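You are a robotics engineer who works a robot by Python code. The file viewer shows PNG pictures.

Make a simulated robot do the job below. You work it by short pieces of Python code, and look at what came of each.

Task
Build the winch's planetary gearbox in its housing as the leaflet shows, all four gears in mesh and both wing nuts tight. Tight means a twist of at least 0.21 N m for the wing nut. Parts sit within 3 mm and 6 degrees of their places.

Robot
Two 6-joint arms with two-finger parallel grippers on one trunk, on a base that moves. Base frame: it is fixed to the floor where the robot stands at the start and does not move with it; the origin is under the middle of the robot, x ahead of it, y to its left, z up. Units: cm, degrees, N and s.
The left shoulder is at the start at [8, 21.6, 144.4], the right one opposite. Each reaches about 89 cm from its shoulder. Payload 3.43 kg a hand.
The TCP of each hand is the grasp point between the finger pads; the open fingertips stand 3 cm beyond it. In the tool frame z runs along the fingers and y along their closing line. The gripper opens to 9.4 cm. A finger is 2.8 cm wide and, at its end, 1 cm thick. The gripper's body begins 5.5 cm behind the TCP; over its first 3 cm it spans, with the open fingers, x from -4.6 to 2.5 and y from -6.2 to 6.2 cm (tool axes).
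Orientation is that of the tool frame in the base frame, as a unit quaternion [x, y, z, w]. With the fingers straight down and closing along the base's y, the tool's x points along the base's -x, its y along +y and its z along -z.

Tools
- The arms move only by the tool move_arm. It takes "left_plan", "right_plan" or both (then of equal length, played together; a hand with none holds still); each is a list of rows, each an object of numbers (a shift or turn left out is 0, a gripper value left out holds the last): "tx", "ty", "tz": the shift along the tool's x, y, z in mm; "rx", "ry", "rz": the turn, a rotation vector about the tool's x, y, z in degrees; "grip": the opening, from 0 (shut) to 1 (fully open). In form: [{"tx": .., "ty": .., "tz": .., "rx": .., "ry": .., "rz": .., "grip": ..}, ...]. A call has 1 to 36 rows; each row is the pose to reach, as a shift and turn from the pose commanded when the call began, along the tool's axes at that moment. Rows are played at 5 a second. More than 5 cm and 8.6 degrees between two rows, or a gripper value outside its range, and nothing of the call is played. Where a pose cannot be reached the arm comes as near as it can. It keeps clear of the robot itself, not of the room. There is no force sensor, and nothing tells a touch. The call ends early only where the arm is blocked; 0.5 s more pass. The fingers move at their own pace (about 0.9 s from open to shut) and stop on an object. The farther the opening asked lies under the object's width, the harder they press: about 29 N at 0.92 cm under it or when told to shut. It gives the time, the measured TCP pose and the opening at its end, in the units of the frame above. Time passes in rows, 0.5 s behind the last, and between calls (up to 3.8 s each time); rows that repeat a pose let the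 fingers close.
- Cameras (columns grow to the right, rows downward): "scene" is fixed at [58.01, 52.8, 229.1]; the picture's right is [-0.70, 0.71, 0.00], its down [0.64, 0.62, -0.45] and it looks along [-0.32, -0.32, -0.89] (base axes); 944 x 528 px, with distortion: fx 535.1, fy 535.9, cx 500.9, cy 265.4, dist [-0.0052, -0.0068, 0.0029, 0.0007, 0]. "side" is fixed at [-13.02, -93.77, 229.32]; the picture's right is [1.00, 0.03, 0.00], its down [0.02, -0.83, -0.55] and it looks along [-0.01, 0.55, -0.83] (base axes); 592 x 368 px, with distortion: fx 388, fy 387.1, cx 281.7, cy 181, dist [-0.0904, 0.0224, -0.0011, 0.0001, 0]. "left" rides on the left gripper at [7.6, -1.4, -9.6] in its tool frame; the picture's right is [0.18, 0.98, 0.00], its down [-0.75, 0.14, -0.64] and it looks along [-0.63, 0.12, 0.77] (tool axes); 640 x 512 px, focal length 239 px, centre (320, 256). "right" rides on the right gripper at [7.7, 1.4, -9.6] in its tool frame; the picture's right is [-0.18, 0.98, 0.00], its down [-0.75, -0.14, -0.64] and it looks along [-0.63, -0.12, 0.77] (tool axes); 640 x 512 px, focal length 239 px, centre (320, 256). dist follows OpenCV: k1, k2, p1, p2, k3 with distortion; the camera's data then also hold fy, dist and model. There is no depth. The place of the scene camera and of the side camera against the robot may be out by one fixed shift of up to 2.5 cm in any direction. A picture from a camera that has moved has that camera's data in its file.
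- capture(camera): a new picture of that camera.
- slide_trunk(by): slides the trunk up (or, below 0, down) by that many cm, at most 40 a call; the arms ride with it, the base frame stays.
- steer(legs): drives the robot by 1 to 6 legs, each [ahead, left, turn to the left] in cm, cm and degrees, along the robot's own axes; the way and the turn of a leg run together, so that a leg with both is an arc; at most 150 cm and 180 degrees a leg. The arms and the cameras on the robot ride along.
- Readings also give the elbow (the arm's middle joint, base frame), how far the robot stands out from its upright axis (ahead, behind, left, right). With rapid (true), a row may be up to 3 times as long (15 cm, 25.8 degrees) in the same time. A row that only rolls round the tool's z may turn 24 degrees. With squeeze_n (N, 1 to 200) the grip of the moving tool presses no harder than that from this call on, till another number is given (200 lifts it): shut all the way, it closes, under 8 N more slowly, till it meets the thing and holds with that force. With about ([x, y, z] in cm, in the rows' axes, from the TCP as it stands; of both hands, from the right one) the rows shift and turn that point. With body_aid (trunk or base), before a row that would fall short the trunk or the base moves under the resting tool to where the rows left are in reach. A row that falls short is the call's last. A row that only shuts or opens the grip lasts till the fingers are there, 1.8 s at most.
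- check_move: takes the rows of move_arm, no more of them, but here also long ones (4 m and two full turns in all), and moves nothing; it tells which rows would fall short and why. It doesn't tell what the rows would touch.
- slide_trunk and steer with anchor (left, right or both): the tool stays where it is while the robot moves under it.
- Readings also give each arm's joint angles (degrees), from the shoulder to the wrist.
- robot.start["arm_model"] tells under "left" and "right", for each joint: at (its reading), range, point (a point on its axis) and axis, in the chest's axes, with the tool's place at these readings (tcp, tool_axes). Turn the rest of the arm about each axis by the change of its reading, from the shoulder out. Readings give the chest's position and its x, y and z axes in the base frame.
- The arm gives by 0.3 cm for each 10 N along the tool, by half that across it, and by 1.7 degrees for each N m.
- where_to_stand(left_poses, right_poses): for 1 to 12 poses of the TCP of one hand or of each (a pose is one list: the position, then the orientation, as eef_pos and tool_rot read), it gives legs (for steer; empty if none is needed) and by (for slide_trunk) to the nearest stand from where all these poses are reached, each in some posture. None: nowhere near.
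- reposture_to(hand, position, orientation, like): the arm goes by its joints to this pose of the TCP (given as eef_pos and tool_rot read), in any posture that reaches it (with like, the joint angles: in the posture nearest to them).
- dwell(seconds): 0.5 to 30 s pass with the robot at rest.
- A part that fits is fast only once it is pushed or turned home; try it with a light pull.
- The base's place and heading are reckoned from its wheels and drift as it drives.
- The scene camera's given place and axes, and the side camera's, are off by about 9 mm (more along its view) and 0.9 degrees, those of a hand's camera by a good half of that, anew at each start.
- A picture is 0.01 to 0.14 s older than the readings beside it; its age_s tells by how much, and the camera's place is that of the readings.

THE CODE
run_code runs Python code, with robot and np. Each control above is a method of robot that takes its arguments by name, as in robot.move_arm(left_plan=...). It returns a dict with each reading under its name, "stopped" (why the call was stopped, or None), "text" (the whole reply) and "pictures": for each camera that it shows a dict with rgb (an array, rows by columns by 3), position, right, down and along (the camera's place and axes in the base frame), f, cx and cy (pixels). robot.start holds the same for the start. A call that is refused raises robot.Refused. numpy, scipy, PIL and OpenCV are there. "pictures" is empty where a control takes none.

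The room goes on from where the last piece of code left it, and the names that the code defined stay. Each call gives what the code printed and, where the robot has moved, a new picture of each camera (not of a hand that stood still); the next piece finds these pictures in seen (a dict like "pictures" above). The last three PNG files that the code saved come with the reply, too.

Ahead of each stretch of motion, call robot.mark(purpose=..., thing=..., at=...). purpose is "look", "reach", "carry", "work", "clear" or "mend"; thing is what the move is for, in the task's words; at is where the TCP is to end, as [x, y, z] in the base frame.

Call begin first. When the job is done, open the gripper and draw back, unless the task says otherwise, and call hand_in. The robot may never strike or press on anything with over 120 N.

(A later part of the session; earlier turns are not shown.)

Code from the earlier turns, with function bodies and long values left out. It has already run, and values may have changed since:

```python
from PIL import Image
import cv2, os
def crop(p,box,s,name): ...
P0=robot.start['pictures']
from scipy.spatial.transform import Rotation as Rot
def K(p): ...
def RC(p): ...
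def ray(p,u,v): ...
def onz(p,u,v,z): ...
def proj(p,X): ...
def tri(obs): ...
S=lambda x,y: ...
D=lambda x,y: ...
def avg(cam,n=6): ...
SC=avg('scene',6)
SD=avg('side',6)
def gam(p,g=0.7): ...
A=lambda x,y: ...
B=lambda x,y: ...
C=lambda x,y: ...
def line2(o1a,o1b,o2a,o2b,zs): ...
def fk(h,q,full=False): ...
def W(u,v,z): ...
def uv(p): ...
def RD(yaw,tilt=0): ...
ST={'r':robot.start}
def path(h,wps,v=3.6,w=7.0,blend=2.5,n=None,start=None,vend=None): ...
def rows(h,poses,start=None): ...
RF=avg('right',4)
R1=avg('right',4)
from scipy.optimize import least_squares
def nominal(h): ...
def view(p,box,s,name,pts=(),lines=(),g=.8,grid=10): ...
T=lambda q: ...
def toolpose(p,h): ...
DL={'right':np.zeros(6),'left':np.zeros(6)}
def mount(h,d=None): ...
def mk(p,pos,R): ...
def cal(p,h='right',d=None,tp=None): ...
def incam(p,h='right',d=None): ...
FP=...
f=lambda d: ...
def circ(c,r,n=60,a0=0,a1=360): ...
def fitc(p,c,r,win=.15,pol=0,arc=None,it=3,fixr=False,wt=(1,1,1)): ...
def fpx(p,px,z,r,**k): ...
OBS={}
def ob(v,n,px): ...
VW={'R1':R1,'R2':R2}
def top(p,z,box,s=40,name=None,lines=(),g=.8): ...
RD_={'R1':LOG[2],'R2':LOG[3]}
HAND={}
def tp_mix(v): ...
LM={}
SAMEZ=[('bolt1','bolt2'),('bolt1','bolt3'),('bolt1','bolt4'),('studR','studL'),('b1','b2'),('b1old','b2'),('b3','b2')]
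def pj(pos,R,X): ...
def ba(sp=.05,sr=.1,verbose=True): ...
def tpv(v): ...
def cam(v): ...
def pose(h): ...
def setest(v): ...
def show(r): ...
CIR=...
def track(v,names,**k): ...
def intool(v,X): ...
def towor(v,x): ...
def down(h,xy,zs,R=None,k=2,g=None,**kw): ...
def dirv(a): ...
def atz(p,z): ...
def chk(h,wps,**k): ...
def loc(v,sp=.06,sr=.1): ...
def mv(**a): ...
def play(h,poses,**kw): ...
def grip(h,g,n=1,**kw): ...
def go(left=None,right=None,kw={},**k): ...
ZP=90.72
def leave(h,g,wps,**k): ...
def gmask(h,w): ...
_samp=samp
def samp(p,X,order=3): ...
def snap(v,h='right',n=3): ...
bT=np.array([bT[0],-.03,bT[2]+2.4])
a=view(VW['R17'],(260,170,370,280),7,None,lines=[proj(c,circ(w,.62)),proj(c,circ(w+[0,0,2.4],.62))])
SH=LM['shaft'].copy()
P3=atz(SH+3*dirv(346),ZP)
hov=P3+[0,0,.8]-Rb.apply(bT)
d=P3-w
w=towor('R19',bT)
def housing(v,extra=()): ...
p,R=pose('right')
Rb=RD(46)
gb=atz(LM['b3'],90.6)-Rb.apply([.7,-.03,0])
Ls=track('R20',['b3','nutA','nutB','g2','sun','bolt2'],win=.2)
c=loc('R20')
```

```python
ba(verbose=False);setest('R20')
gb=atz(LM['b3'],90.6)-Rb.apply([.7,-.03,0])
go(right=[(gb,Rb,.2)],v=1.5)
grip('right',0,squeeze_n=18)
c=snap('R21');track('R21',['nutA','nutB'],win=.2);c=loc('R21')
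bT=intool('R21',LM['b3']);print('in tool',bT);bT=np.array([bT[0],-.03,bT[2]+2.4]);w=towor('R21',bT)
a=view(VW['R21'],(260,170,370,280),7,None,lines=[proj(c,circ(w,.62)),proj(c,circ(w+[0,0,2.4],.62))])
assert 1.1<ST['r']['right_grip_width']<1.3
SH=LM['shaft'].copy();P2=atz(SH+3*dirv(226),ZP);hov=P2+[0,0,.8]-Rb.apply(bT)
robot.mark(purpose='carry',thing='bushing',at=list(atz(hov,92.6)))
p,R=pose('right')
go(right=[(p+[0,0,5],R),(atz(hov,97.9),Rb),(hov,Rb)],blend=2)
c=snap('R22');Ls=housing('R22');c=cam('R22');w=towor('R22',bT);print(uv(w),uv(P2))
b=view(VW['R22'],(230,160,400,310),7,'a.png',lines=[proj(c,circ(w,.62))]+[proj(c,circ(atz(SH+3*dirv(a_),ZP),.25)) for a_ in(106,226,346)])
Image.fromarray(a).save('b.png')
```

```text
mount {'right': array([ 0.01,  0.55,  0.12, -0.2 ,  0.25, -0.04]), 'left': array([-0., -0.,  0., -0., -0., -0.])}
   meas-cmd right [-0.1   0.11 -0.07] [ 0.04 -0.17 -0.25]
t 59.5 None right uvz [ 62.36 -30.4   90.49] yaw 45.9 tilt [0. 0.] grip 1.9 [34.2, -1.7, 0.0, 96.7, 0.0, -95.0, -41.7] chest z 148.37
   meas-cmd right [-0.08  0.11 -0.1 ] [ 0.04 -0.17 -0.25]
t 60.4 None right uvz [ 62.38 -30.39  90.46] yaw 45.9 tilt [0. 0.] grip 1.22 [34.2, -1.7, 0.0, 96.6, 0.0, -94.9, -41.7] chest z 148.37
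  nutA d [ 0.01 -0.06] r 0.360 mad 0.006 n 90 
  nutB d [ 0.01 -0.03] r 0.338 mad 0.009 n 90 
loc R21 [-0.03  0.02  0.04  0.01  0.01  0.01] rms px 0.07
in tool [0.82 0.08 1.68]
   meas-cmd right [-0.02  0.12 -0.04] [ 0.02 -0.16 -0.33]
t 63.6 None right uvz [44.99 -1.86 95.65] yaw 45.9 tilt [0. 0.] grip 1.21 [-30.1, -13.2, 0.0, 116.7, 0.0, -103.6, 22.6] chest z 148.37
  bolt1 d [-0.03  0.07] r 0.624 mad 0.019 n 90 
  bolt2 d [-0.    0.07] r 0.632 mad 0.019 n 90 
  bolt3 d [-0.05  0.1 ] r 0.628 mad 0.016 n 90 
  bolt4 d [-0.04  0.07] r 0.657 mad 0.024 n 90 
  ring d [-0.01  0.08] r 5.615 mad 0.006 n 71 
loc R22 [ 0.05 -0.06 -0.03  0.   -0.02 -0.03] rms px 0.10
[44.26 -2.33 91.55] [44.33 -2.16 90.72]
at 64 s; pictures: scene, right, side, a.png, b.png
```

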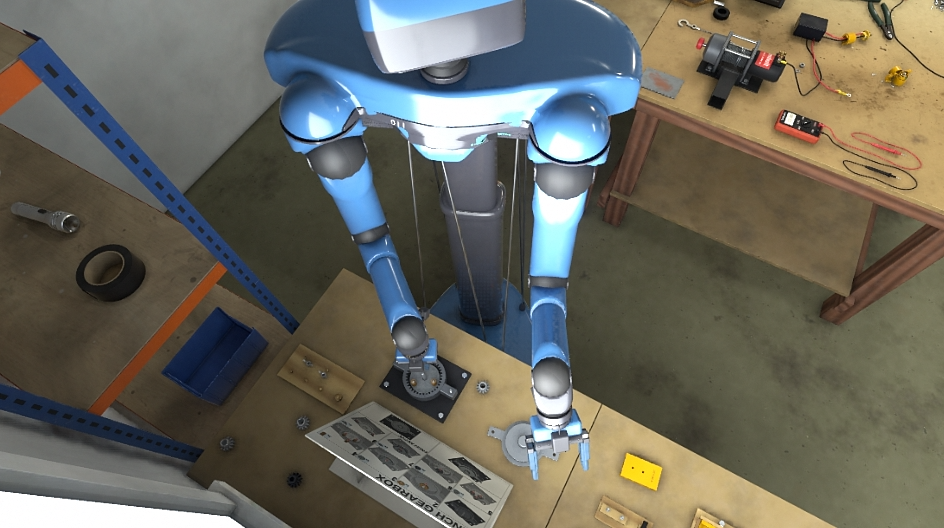

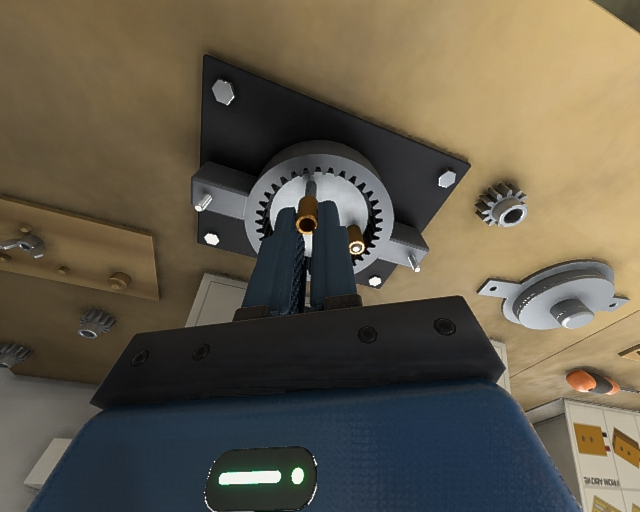

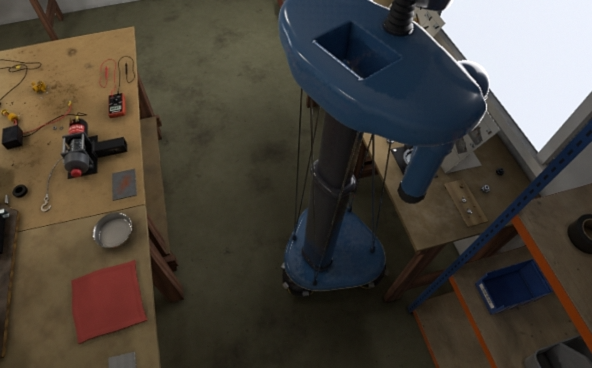

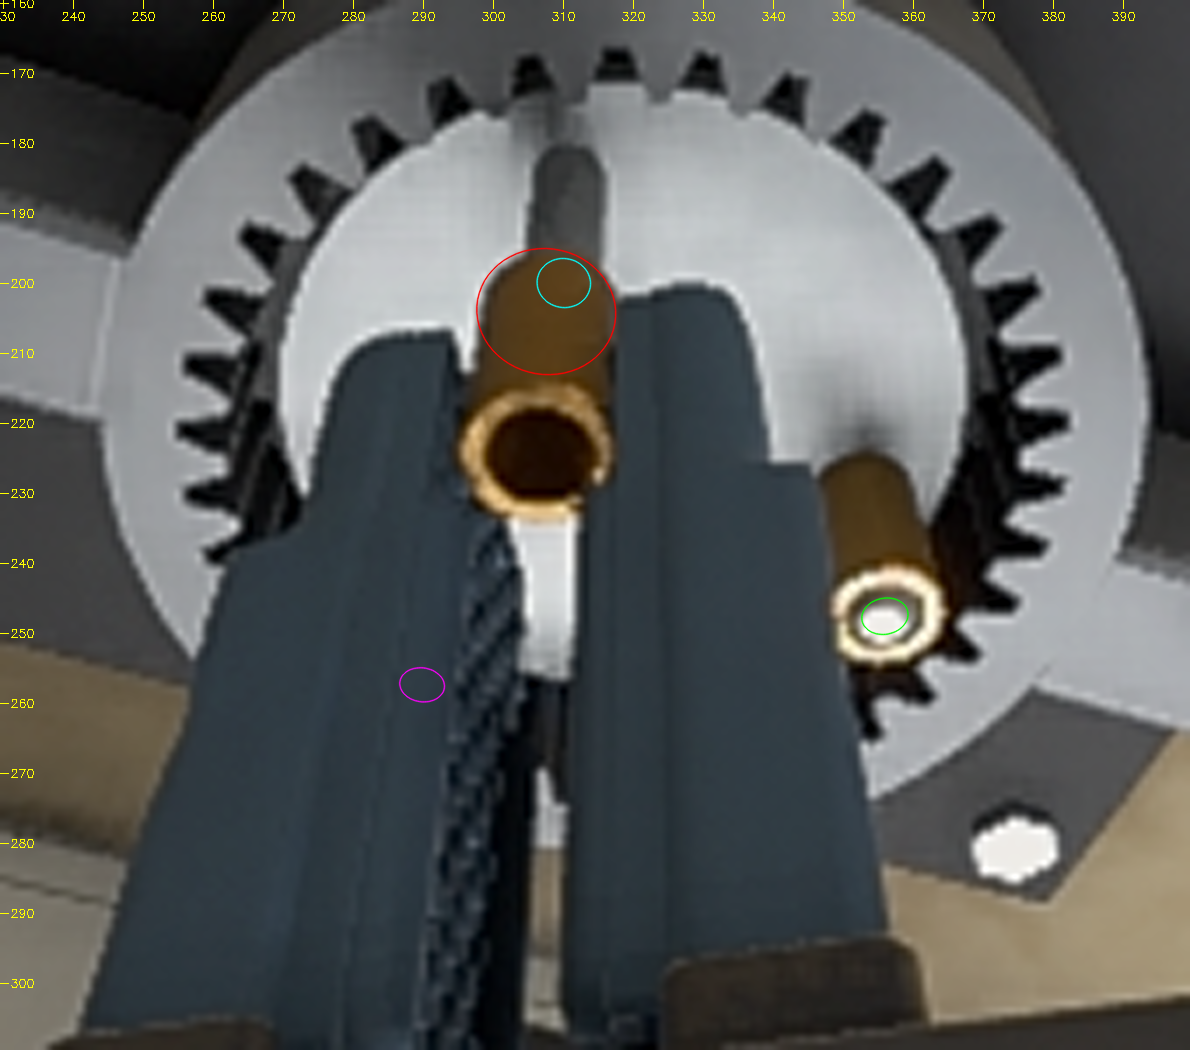

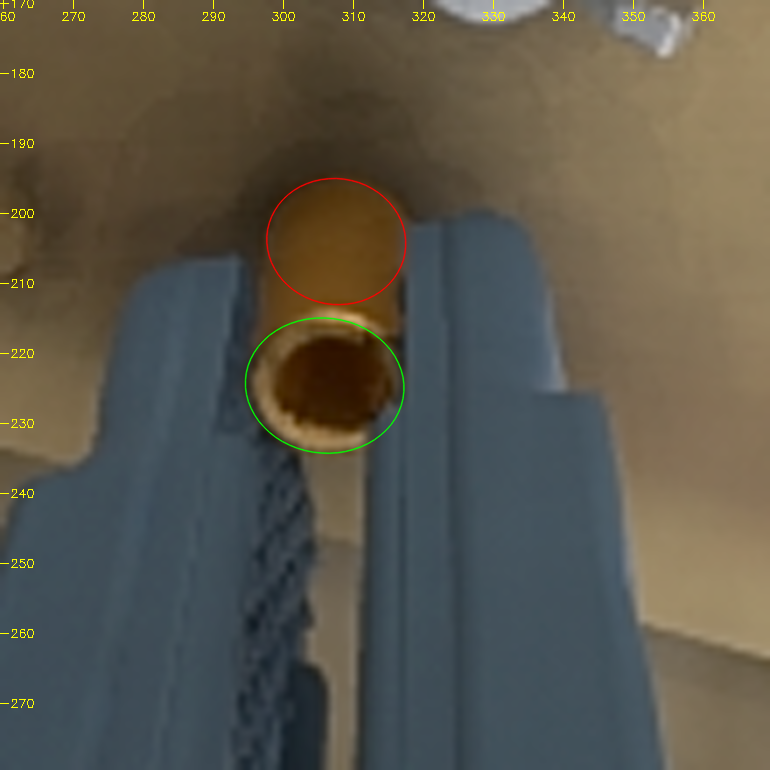

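```python
bT[1]=0.0;w=towor('R22',bT)
p,R=pose('right');d=P2-w
down('right',p+d,p[2]-np.array([.15,.35,.6,.9,1.2,1.6,2.15,2.7,3.1]))
c=snap('R23');housing('R23',['g1']);c=cam('R23')
w=towor('R23',bT);print(uv(w),uv(P2))
view(VW['R23'],(230,160,400,310),6,'a.png',lines=[proj(c,circ(w,.62)),proj(c,circ(w+[0,0,2.4],.62))]+[proj(c,circ(atz(SH+3*dirv(a),ZP),.25)) for a in(106,226,346)])
track('R22',['g1','g2','studR'],win=.25);track('R14',['g1'],win=.25)
ba(verbose=False);setest('R23');print({n:uv(LM[n]) for n in('g1','g2','sun','shaft','ring','studR','bolt1')})
g=LM['g2'];box=lambda g,r:(uv(g)[0]-r,uv(g)[0]+r,uv(g)[1]-r,uv(g)[1]+r)
Image.fromarray(np.vstack([np.hstack([top(cam(v),z,box(LM[n],3),70,lines=[circ(LM[n],1.75),circ(LM[n],.97)]) for z in(87.2,87.35,87.5)]) for v,n in(('R3','g2'),('R22','g1'),('R14','g1'))])).save('b.png')
top(cam('R11'),89.75,box(LM['ring'],6),80,'c.png',lines=[circ(LM['ring'],r) for r in(4.25,4.5,4.85)])
```

```text
meas-cmd right [-0.02  0.11 -0.05] [ 0.02 -0.16 -0.33]
t 65.7 None right uvz [45.07 -1.72 92.54] yaw 45.9 tilt [0. 0.] grip 1.21 [-30.2, -13.4, 0.0, 111.4, 0.0, -98.0, 22.7] chest z 148.37
  bolt1 d [0.04 0.01] r 0.612 mad 0.017 n 90 
  bolt2 d [-0.  0.] r 0.620 mad 0.014 n 90 
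  bolt3 d [ 0.03 -0.03] r 0.621 mad 0.018 n 90 
  bolt4 d [-0.04 -0.11] r 0.594 mad 0.011 n 21 REJ
  g1 d [-0.   -0.07] r 0.989 mad 0.015 n 87 
  ring d [ 0.02 -0.02] r 5.579 mad 0.005 n 64 
loc R23 [-0.04 -0.    0.04 -0.02  0.02 -0.05] rms px 0.14
[44.25 -2.19 88.45] [44.33 -2.16 90.72]
  g1 d [-0.03  0.01] r 0.995 mad 0.018 n 85 
  g2 d [-0.03  0.05] r 0.951 mad 0.028 n 83 
  studR d [ 0.04 -0.02] r 0.206 mad 0.007 n 87 
  g1 d [ 0.01 -0.  ] r 0.988 mad 0.016 n 87 
mount {'right': array([ 0.02,  0.55,  0.11, -0.2 ,  0.23, -0.03]), 'left': array([-0.,  0., -0., -0., -0., -0.])}
{'g1': array([41.4 , 13.84, 88.41]), 'g2': array([ 71.63, -22.31,  88.42]), 'sun': array([ 83.58, -15.53,  88.36]), 'shaft': array([46.93, -0.66, 92.57]), 'ring': array([46.93, -0.66, 89.77]), 'studR': array([46.93, -8.85, 91.36]), 'bolt1': array([40.94, -9.15, 86.94])}
at 66 s; pictures: scene, right, side, a.png, b.png, c.png
```

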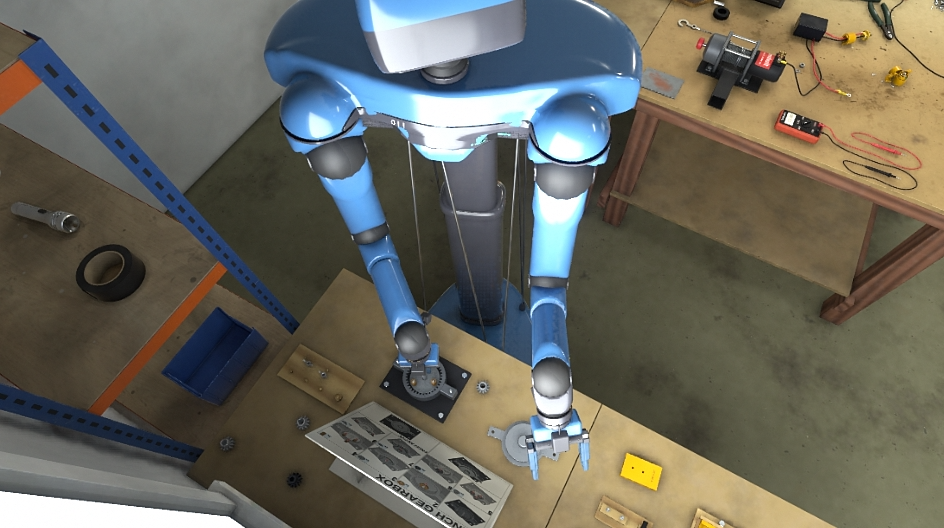

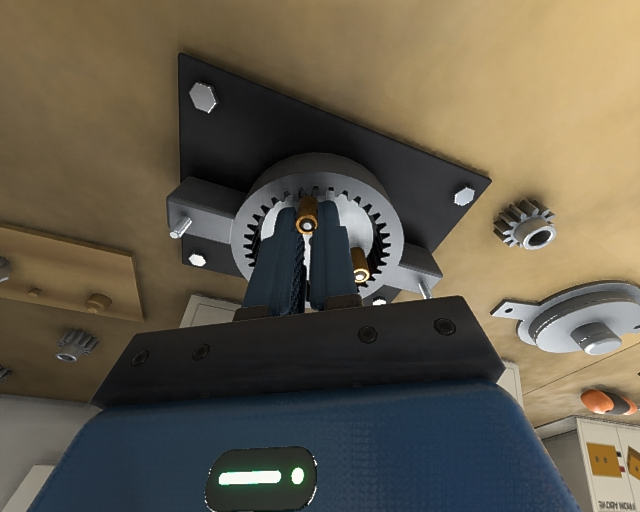

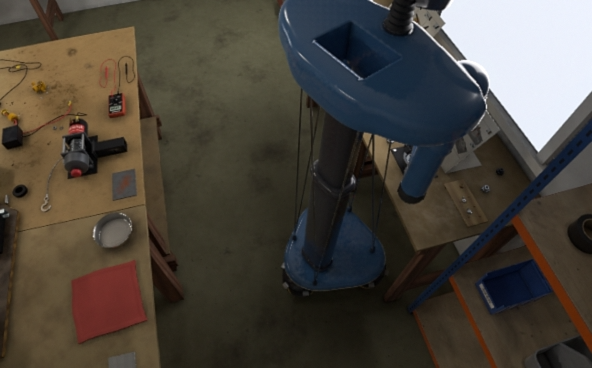

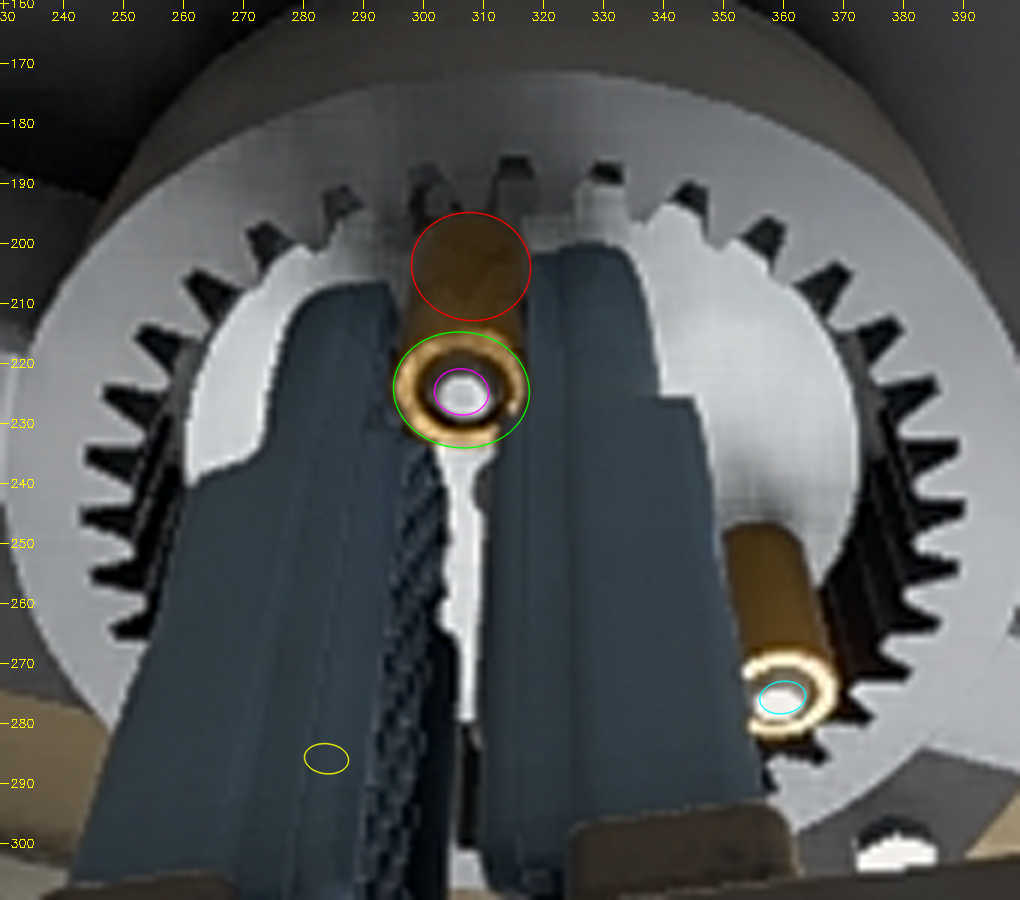

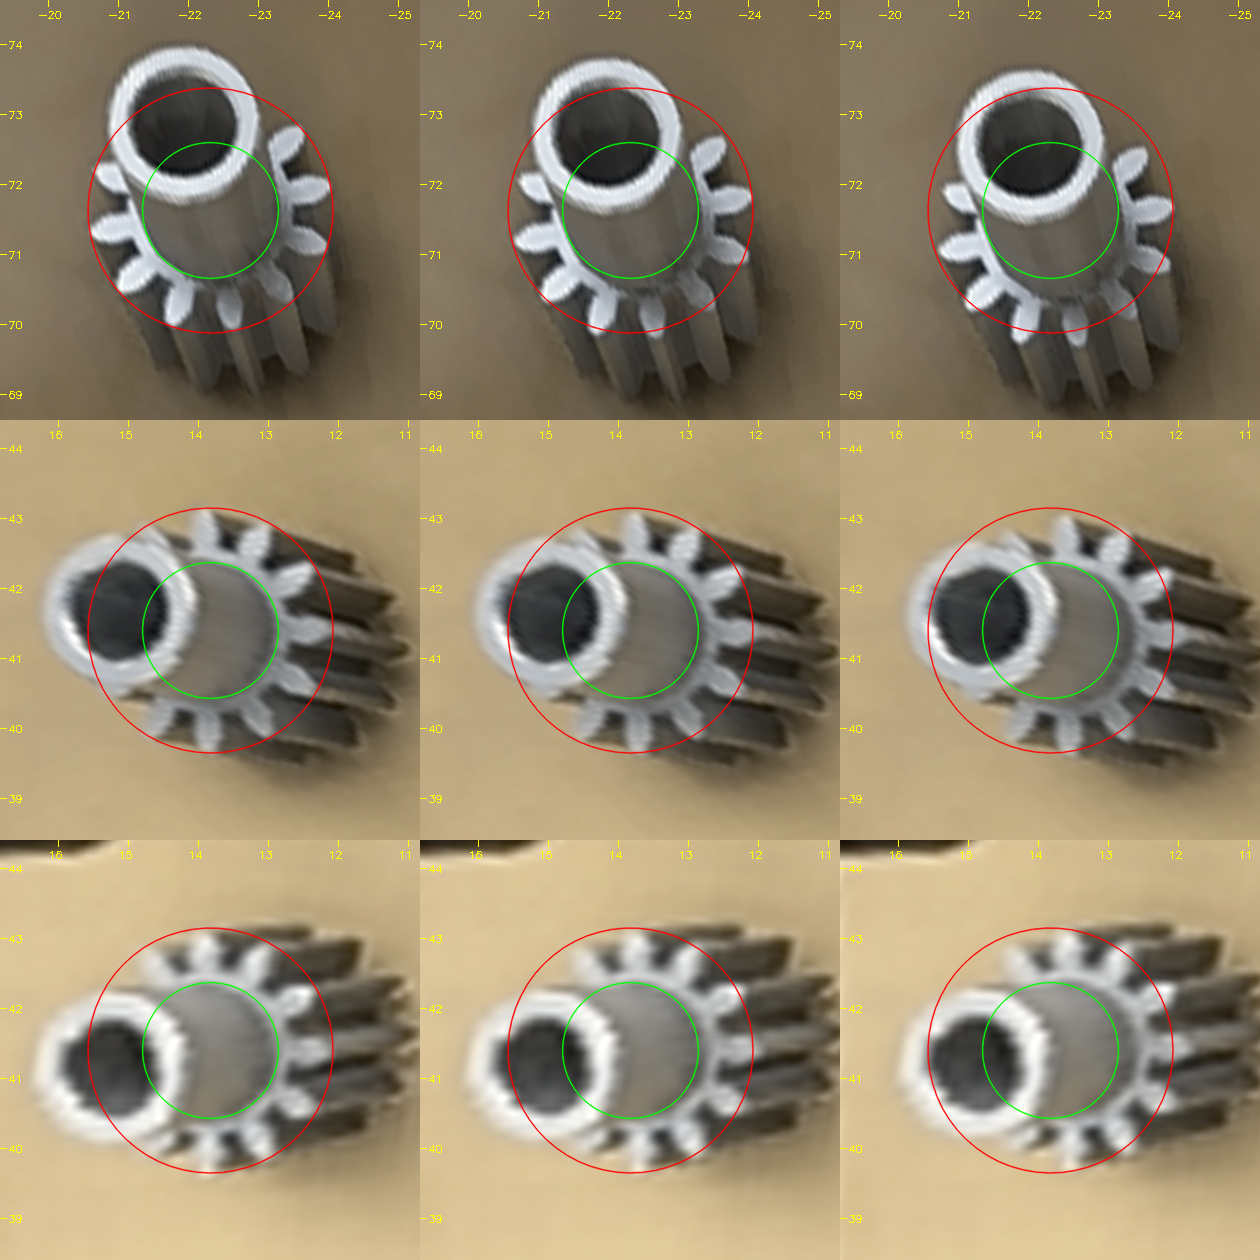

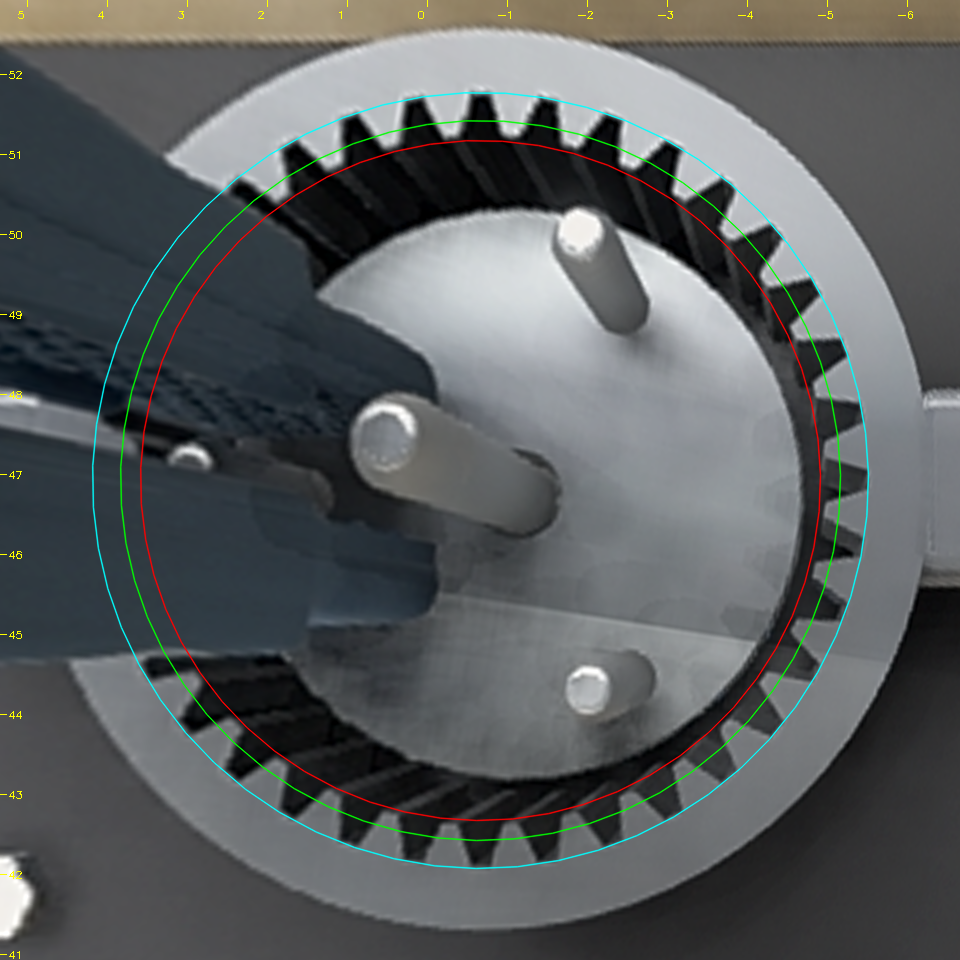

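```python
a=view(RF,(520,330,640,500),5,None,g=.7);b=view(VW['R22'],(0,330,120,500),5,None,g=.7);Image.fromarray(np.hstack([a,b])).save('a.png')
a=view(SC,(180,430,320,528),7,None,g=.7);b=view(SD,(480,110,592,208),7,None,g=.6);Image.fromarray(np.hstack([a,b])).save('b.png')
S2=avg('scene',2);view(S2,(490,340,620,490),6,'c.png')
```

```text
at 66 s; pictures: a.png, b.png, c.png
```

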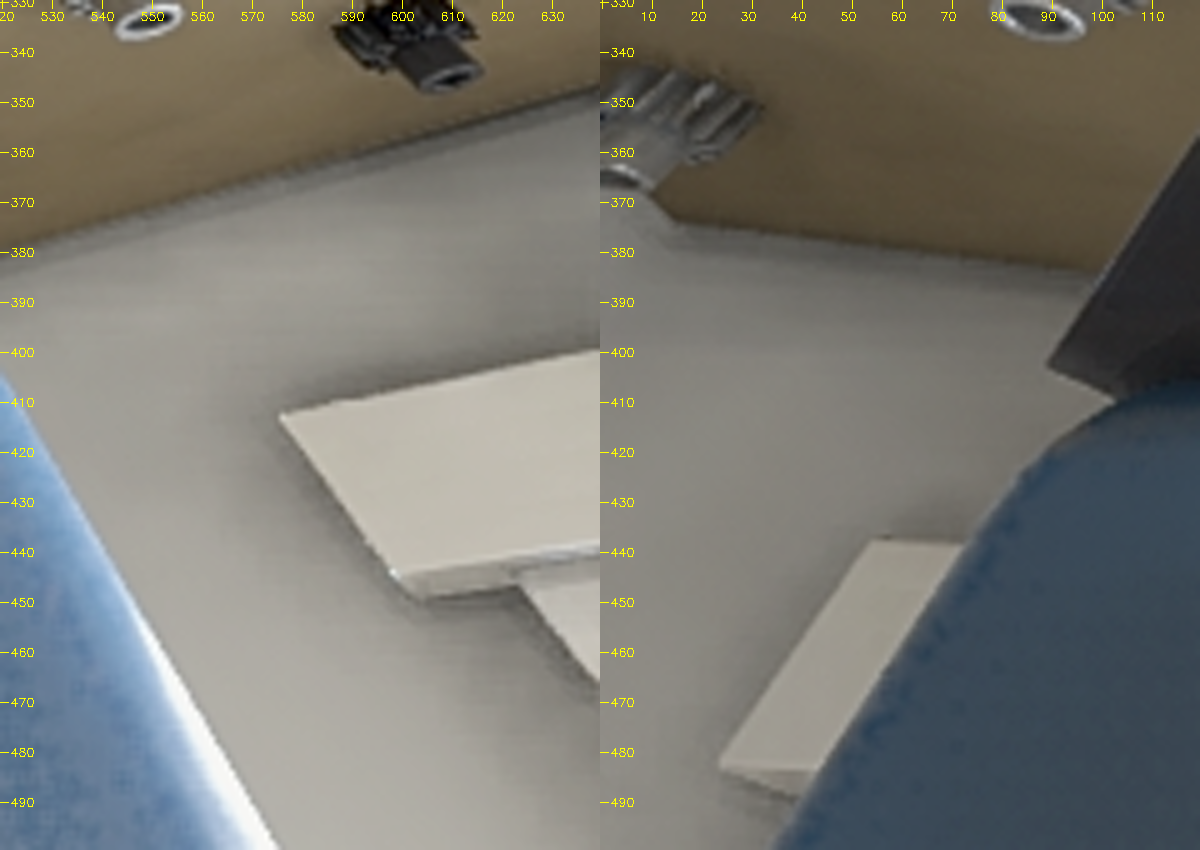

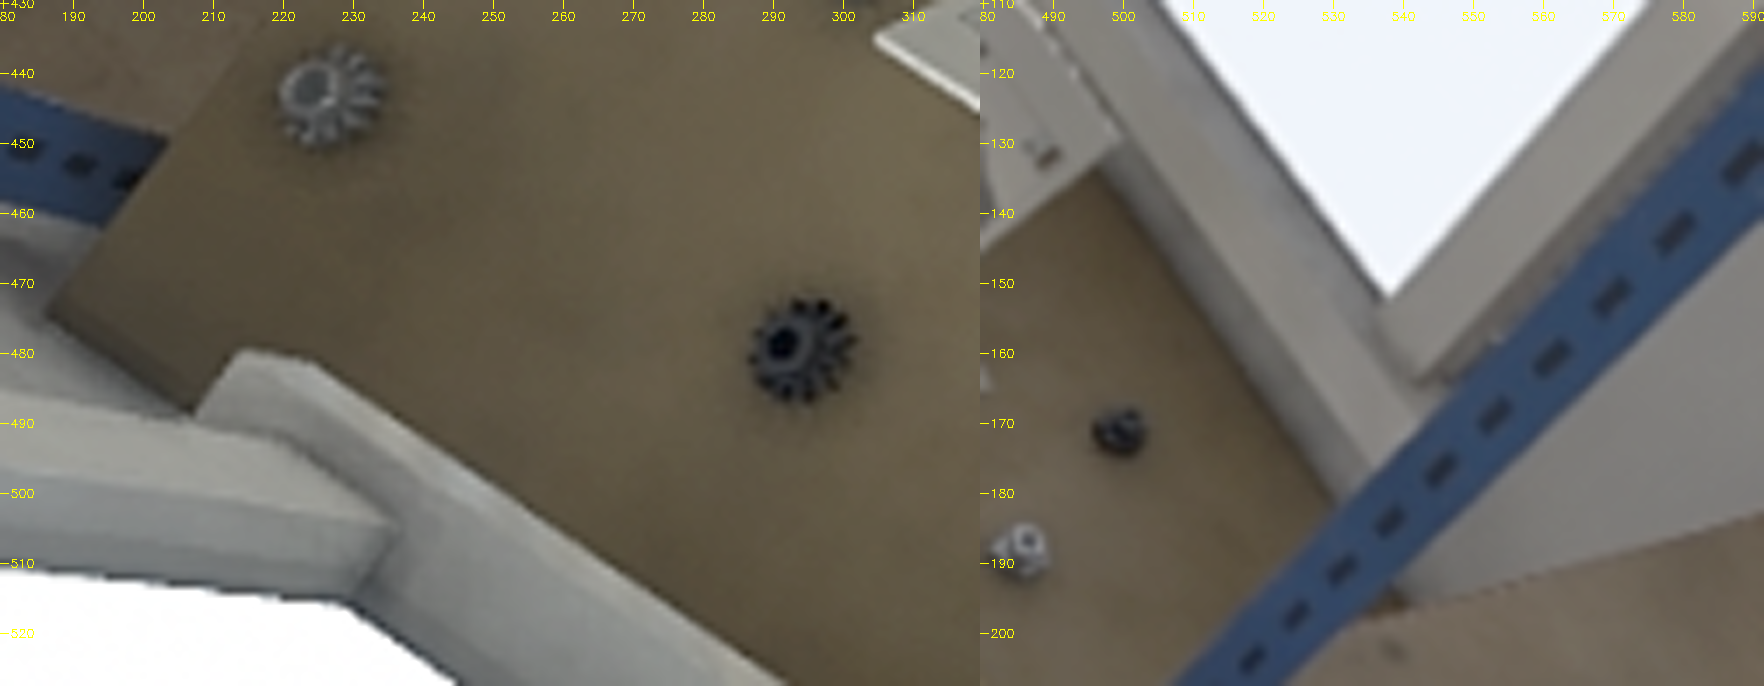

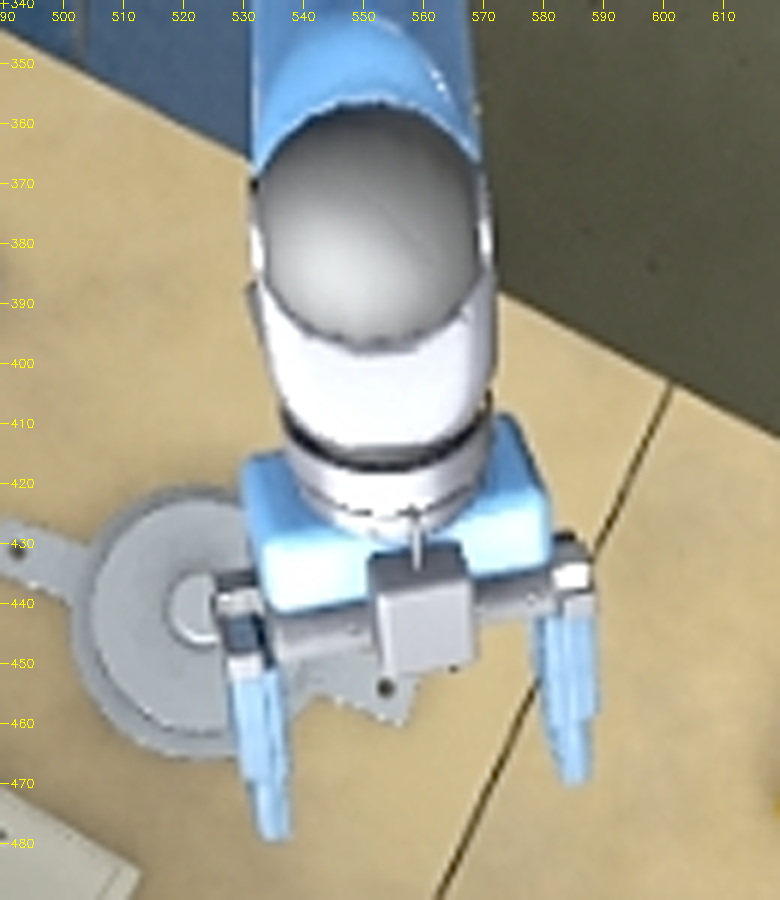

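```python
pairs=[('bolt1',(410.6,345.6)),('bolt2',(385.8,383.6)),('bolt3',(463.9,374.7)),('bolt4',(440.2,414.8)),('shaft',(422.2,373)),('sun',(291.5,478.7)),('g2',(301.2,421.2)),('g1',(482.3,385.6)),('b3',(298.8,371.5)),('nutA',(322.9,373.8)),('washer',(337.1,396.4)),('car',(357.3,327))]
def scc(x): return mk(SC,SC['position']+x[:3],Rot.from_rotvec(np.radians(x[3:]))*Rot.from_matrix(RC(SC)))
s=least_squares(lambda x:np.r_[(proj(scc(x),[LM[n] for n,_ in pairs])-[q for _,q in pairs]).ravel()/.3,x[:3]/1.5,x[3:]/.7],np.zeros(6));XS=s.x;SCc=scc(XS);print(XS,s.fun[:-6]*.3)
print('sill low',*[uv(a) if i==0 else a for i,a in enumerate(tri([(cal(RF),575.5,412.5),(cam('R22'),54,437.5),(SCc,224,481.5)]))])
print('sill top',*[uv(a) if i==0 else a for i,a in enumerate(tri([(cal(RF),598,444),(cam('R22'),23.5,483),(SCc,213.5,479.5)]))])
LM['g3']=onz(SCc,224.2,442.2,88.41);print('g3',uv(LM['g3']));SAMEZ+= [('g1','g2'),('g3','g2')]
print('leaflet corner',uv(tri([(SCc,304.5,435),D(841,600)])[0]),uv(onz(SCc,373,401,86)),uv(onz(cam('R12'),201,316,86)),uv(onz(cam('R20'),561,233,86.1)))
def phase(c,ctr,z,rr=(1.3,1.6),N=12,arc=None,ret=False):
    a=np.arange(0,360,1.) if arc is None else np.arange(arc[0],arc[1],1.);d=np.array([dirv(x) for x in a]);rs=np.linspace(*rr,5)
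    I,ok=samp(c,atz(ctr,z)+d[:,None]*rs[None,:,None]);I=I.mean((1,2));ok=ok.all(1)
    from scipy.ndimage import uniform_filter1d
    J=I-uniform_filter1d(I,int(360/N),mode='nearest');zc=(J*ok*np.exp(1j*N*np.radians(a))).sum()
    return (np.degrees(np.angle(zc))/N)%(360/N),abs(zc)/max(ok.sum(),1),int(ok.sum())
def facing(c,X): d=c['position']-X;return np.degrees(np.arctan2(d[1],d[0]))
for v,n in(('R2','g2'),('R3','g2'),('R12','g2'),('R13','g2'),('R22','g1'),('R23','g1'),('R14','g1'),('R9','g1'),('R12','sun'),('R2','sun')):
    c=cam(v);a=facing(c,LM[n]);print(v,n,np.round(phase(c,LM[n],87.22,arc=(a-105,a+105)),1))
for v in('R11','R15','R5','R14'): print('ring teeth',v,np.round(phase(cam(v),LM['ring'],LM['ring'][2],(4.45,4.7),36),2))
```

```text
[ 0.67  0.73 -1.04 -0.04  0.21  0.15] [-0.06 -0.1   0.03 -0.09 -0.17  0.09  0.04  0.02  0.02  0.18  0.38  0.26 -0.64 -0.09 -0.16 -0.04 -0.02 -0.09  0.19  0.36  0.12 -0.38  0.27 -0.13]
sill low [ 90.98 -26.49  95.02] [0.17, 0.09, 0.1]
sill top [ 91.11 -26.51  99.89] [0.15, 0.02, 0.16]
g3 [ 84.99 -35.93  88.41]
leaflet corner [ 73.35  -9.52 113.29] [58.31 -9.78 86.  ] [77.53 -9.74 86.  ] [58.44 -9.41 86.1 ]
R2 g2 [ 27.2  34.5 210. ]
R3 g2 [ 27.2  33.9 210. ]
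R12 g2 [ 27.   37.3 210. ]
R13 g2 [ 27.1  39.2 210. ]
R22 g1 [ 16.7  31.  210. ]
R23 g1 [ 16.7  31.9 210. ]
R14 g1 [ 16.4  35.6 210. ]
R9 g1 [ 16.7  38.4 210. ]
R12 sun [ 29.1   7.3 210. ]
R2 sun [ 29.8   7.4 210. ]
ring teeth R11 [  0.83  26.25 360.  ]
ring teeth R15 [  0.95  25.94 360.  ]
ring teeth R5 [  0.94  22.25 360.  ]
ring teeth R14 [  0.94  27.43 360.  ]
at 66 s; pictures: none, as the robot has not moved
```

```python
ACT=['left','right']
p,R=pose('right');Rg2=RD(57.1);gg2=atz(LM['g2'],90.5)-Rg2.apply([.5,0,0])
Rg1=RD(-73.4);gg1=atz(LM['g1'],90.5)-Rg1.apply([.5,0,0])
Rw=[(atz(p,97.5),R,.2),(W(56,-18,97),RD(52),.36),(atz(gg2,96),Rg2,.36),(atz(gg2,93.5),Rg2,.36)]
Lw=[(W(43,24,101),RD(-25,12),.6),(atz(gg1,96.3),RD(-68),.36),(atz(gg1,94),Rg1,.36)]
PL=path('left',Lw,w=7.5);PR=path('right',Rw,n=len(PL)-1,start=(p,R));PR=[(a,b,max(g,.2)) for a,b,g in PR]
rr=[{'grip':.2}]+rows('right',PR);rl=rows('left',PL)
print(len(rl),robot.check_move(left_plan=rl,right_plan=rr)['text'])
view(P0['left'],(190,170,440,290),6,'a.png',lines=[proj(mk(R1,*mount('left')),[[1.4,s*4.7,-2],[1.4,s*4.7,3],[-1.4,s*4.7,3],[-1.4,s*4.7,-2]]) for s in(1,-1)])
```

```text
20 every row is in reach
at 66 s; pictures: scene, side, a.png
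```

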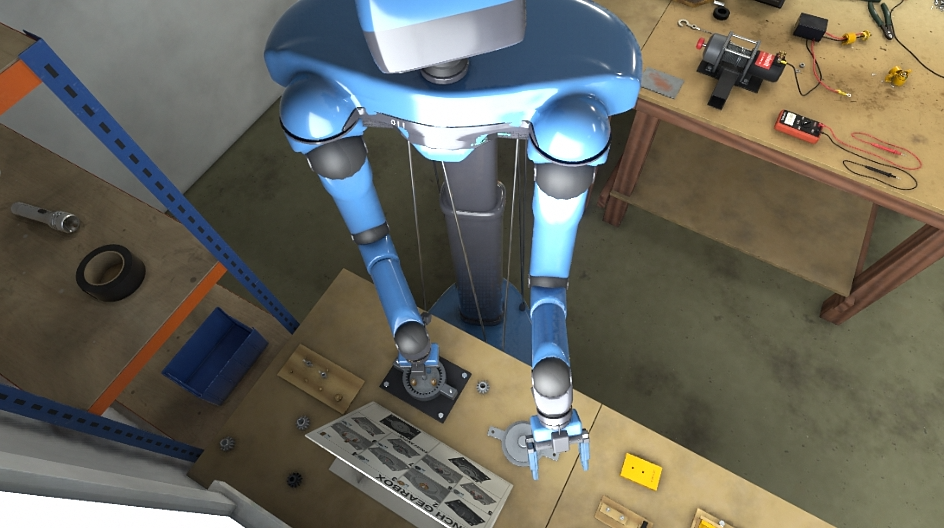

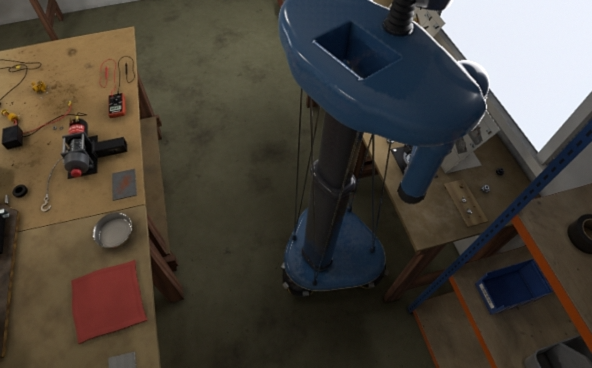

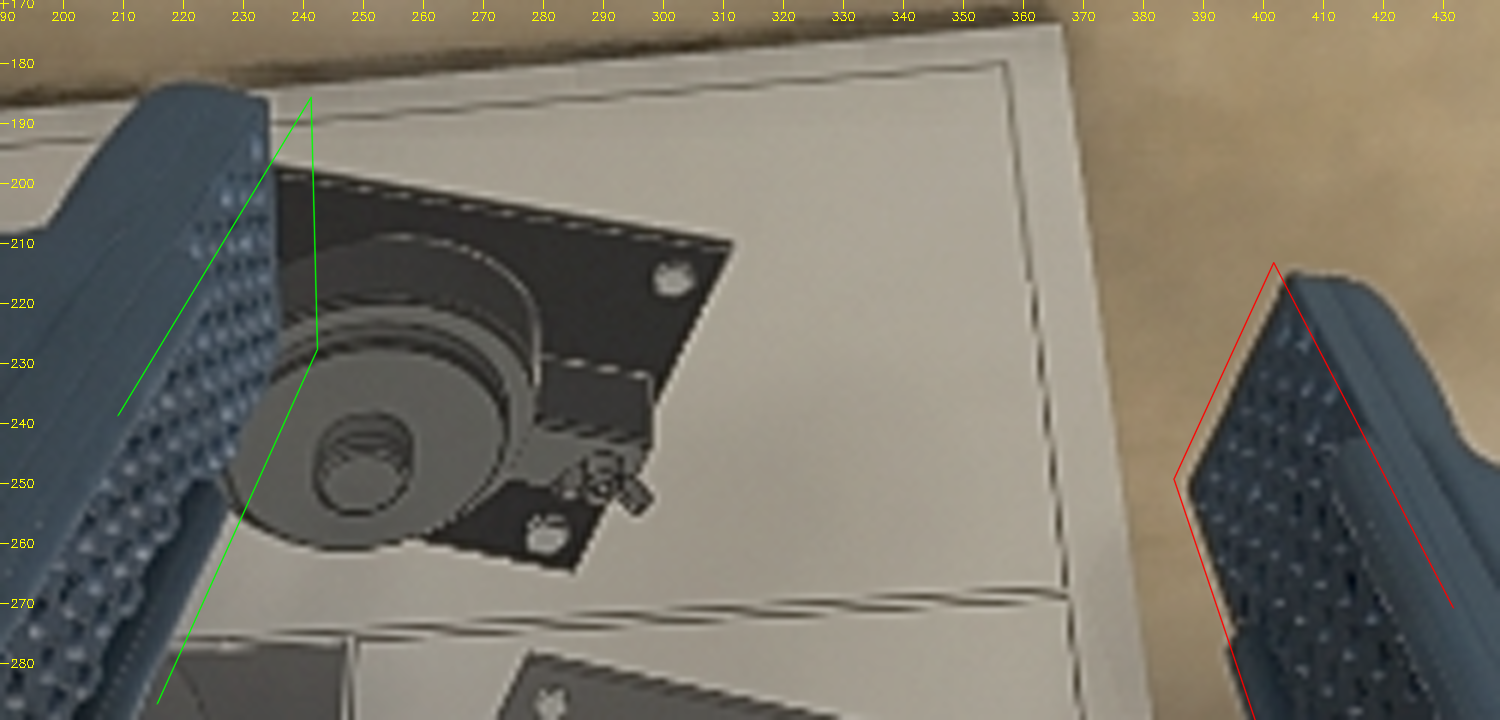

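```python
FP['left']=[((1.4,-4.71,3),(234,185.7)),((-1.4,-4.71,3),(236,228)),((1.4,4.71,3),(404,215)),((-1.4,4.71,3),(387.5,251))]
f=lambda d:np.r_[np.concatenate([proj(incam(R1,'left',d),X)[0]-u for X,u in FP['left']])/1,d[:3]/.35,d[3:]/.35]
DL['left']=least_squares(f,np.zeros(6)).x;print(DL['left'])
robot.mark(purpose='reach',thing='planet gears',at=list(gg2))
mv(left_plan=rl,right_plan=rr)
c=snap('R24');Ls=track('R24',['g2','nutA','nutB','sun'],win=.2);c=loc('R24')
view(VW['R24'],(200,120,440,300),5,'a.png',lines=Ls)
c=snap('L2','left')
view(VW['L2'],(100,0,540,330),4,'b.png',lines=[proj(c,circ(LM[n],CIR[n][0])) for n in('g1','bolt3','bolt4','ring','bolt1','bolt2')])
```

```text
[-0.28  0.18  0.65  0.02 -0.06 -0.01]
   meas-cmd left [-0.02  0.12  0.06] [0.16 0.02 0.07]
   meas-cmd right [-0.07  0.01  0.26] [-0.05 -0.32  0.07]
t 70.2 None left uvz [41.39 13.46 94.06] yaw -73.3 tilt [-0.   0.2] grip 3.39 [-28.9, -9.4, 0.0, 110.7, -0.3, -101.3, -83.0] chest z 148.37
t 70.2 None right uvz [ 72.18 -21.89  93.73] yaw 57.5 tilt [ 0.2 -0. ] grip 3.42 [20.5, 12.8, 0.0, 84.3, 0.0, -97.0, -39.7] chest z 148.37
  g2 d [ 0.11 -0.02] r 0.976 mad 0.015 n 84 
  nutA d [0. 0.] r 0.330 mad nan n 0 REJ
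  nutB d [0. 0.] r 0.330 mad nan n 0 REJ
  sun d [0. 0.] r 0.520 mad nan n 0 REJ
loc R24 [-0.09  0.   -0.03  0.    0.02 -0.  ] rms px 0.06
at 70 s; pictures: scene, right, left, side, a.png, b.png
```

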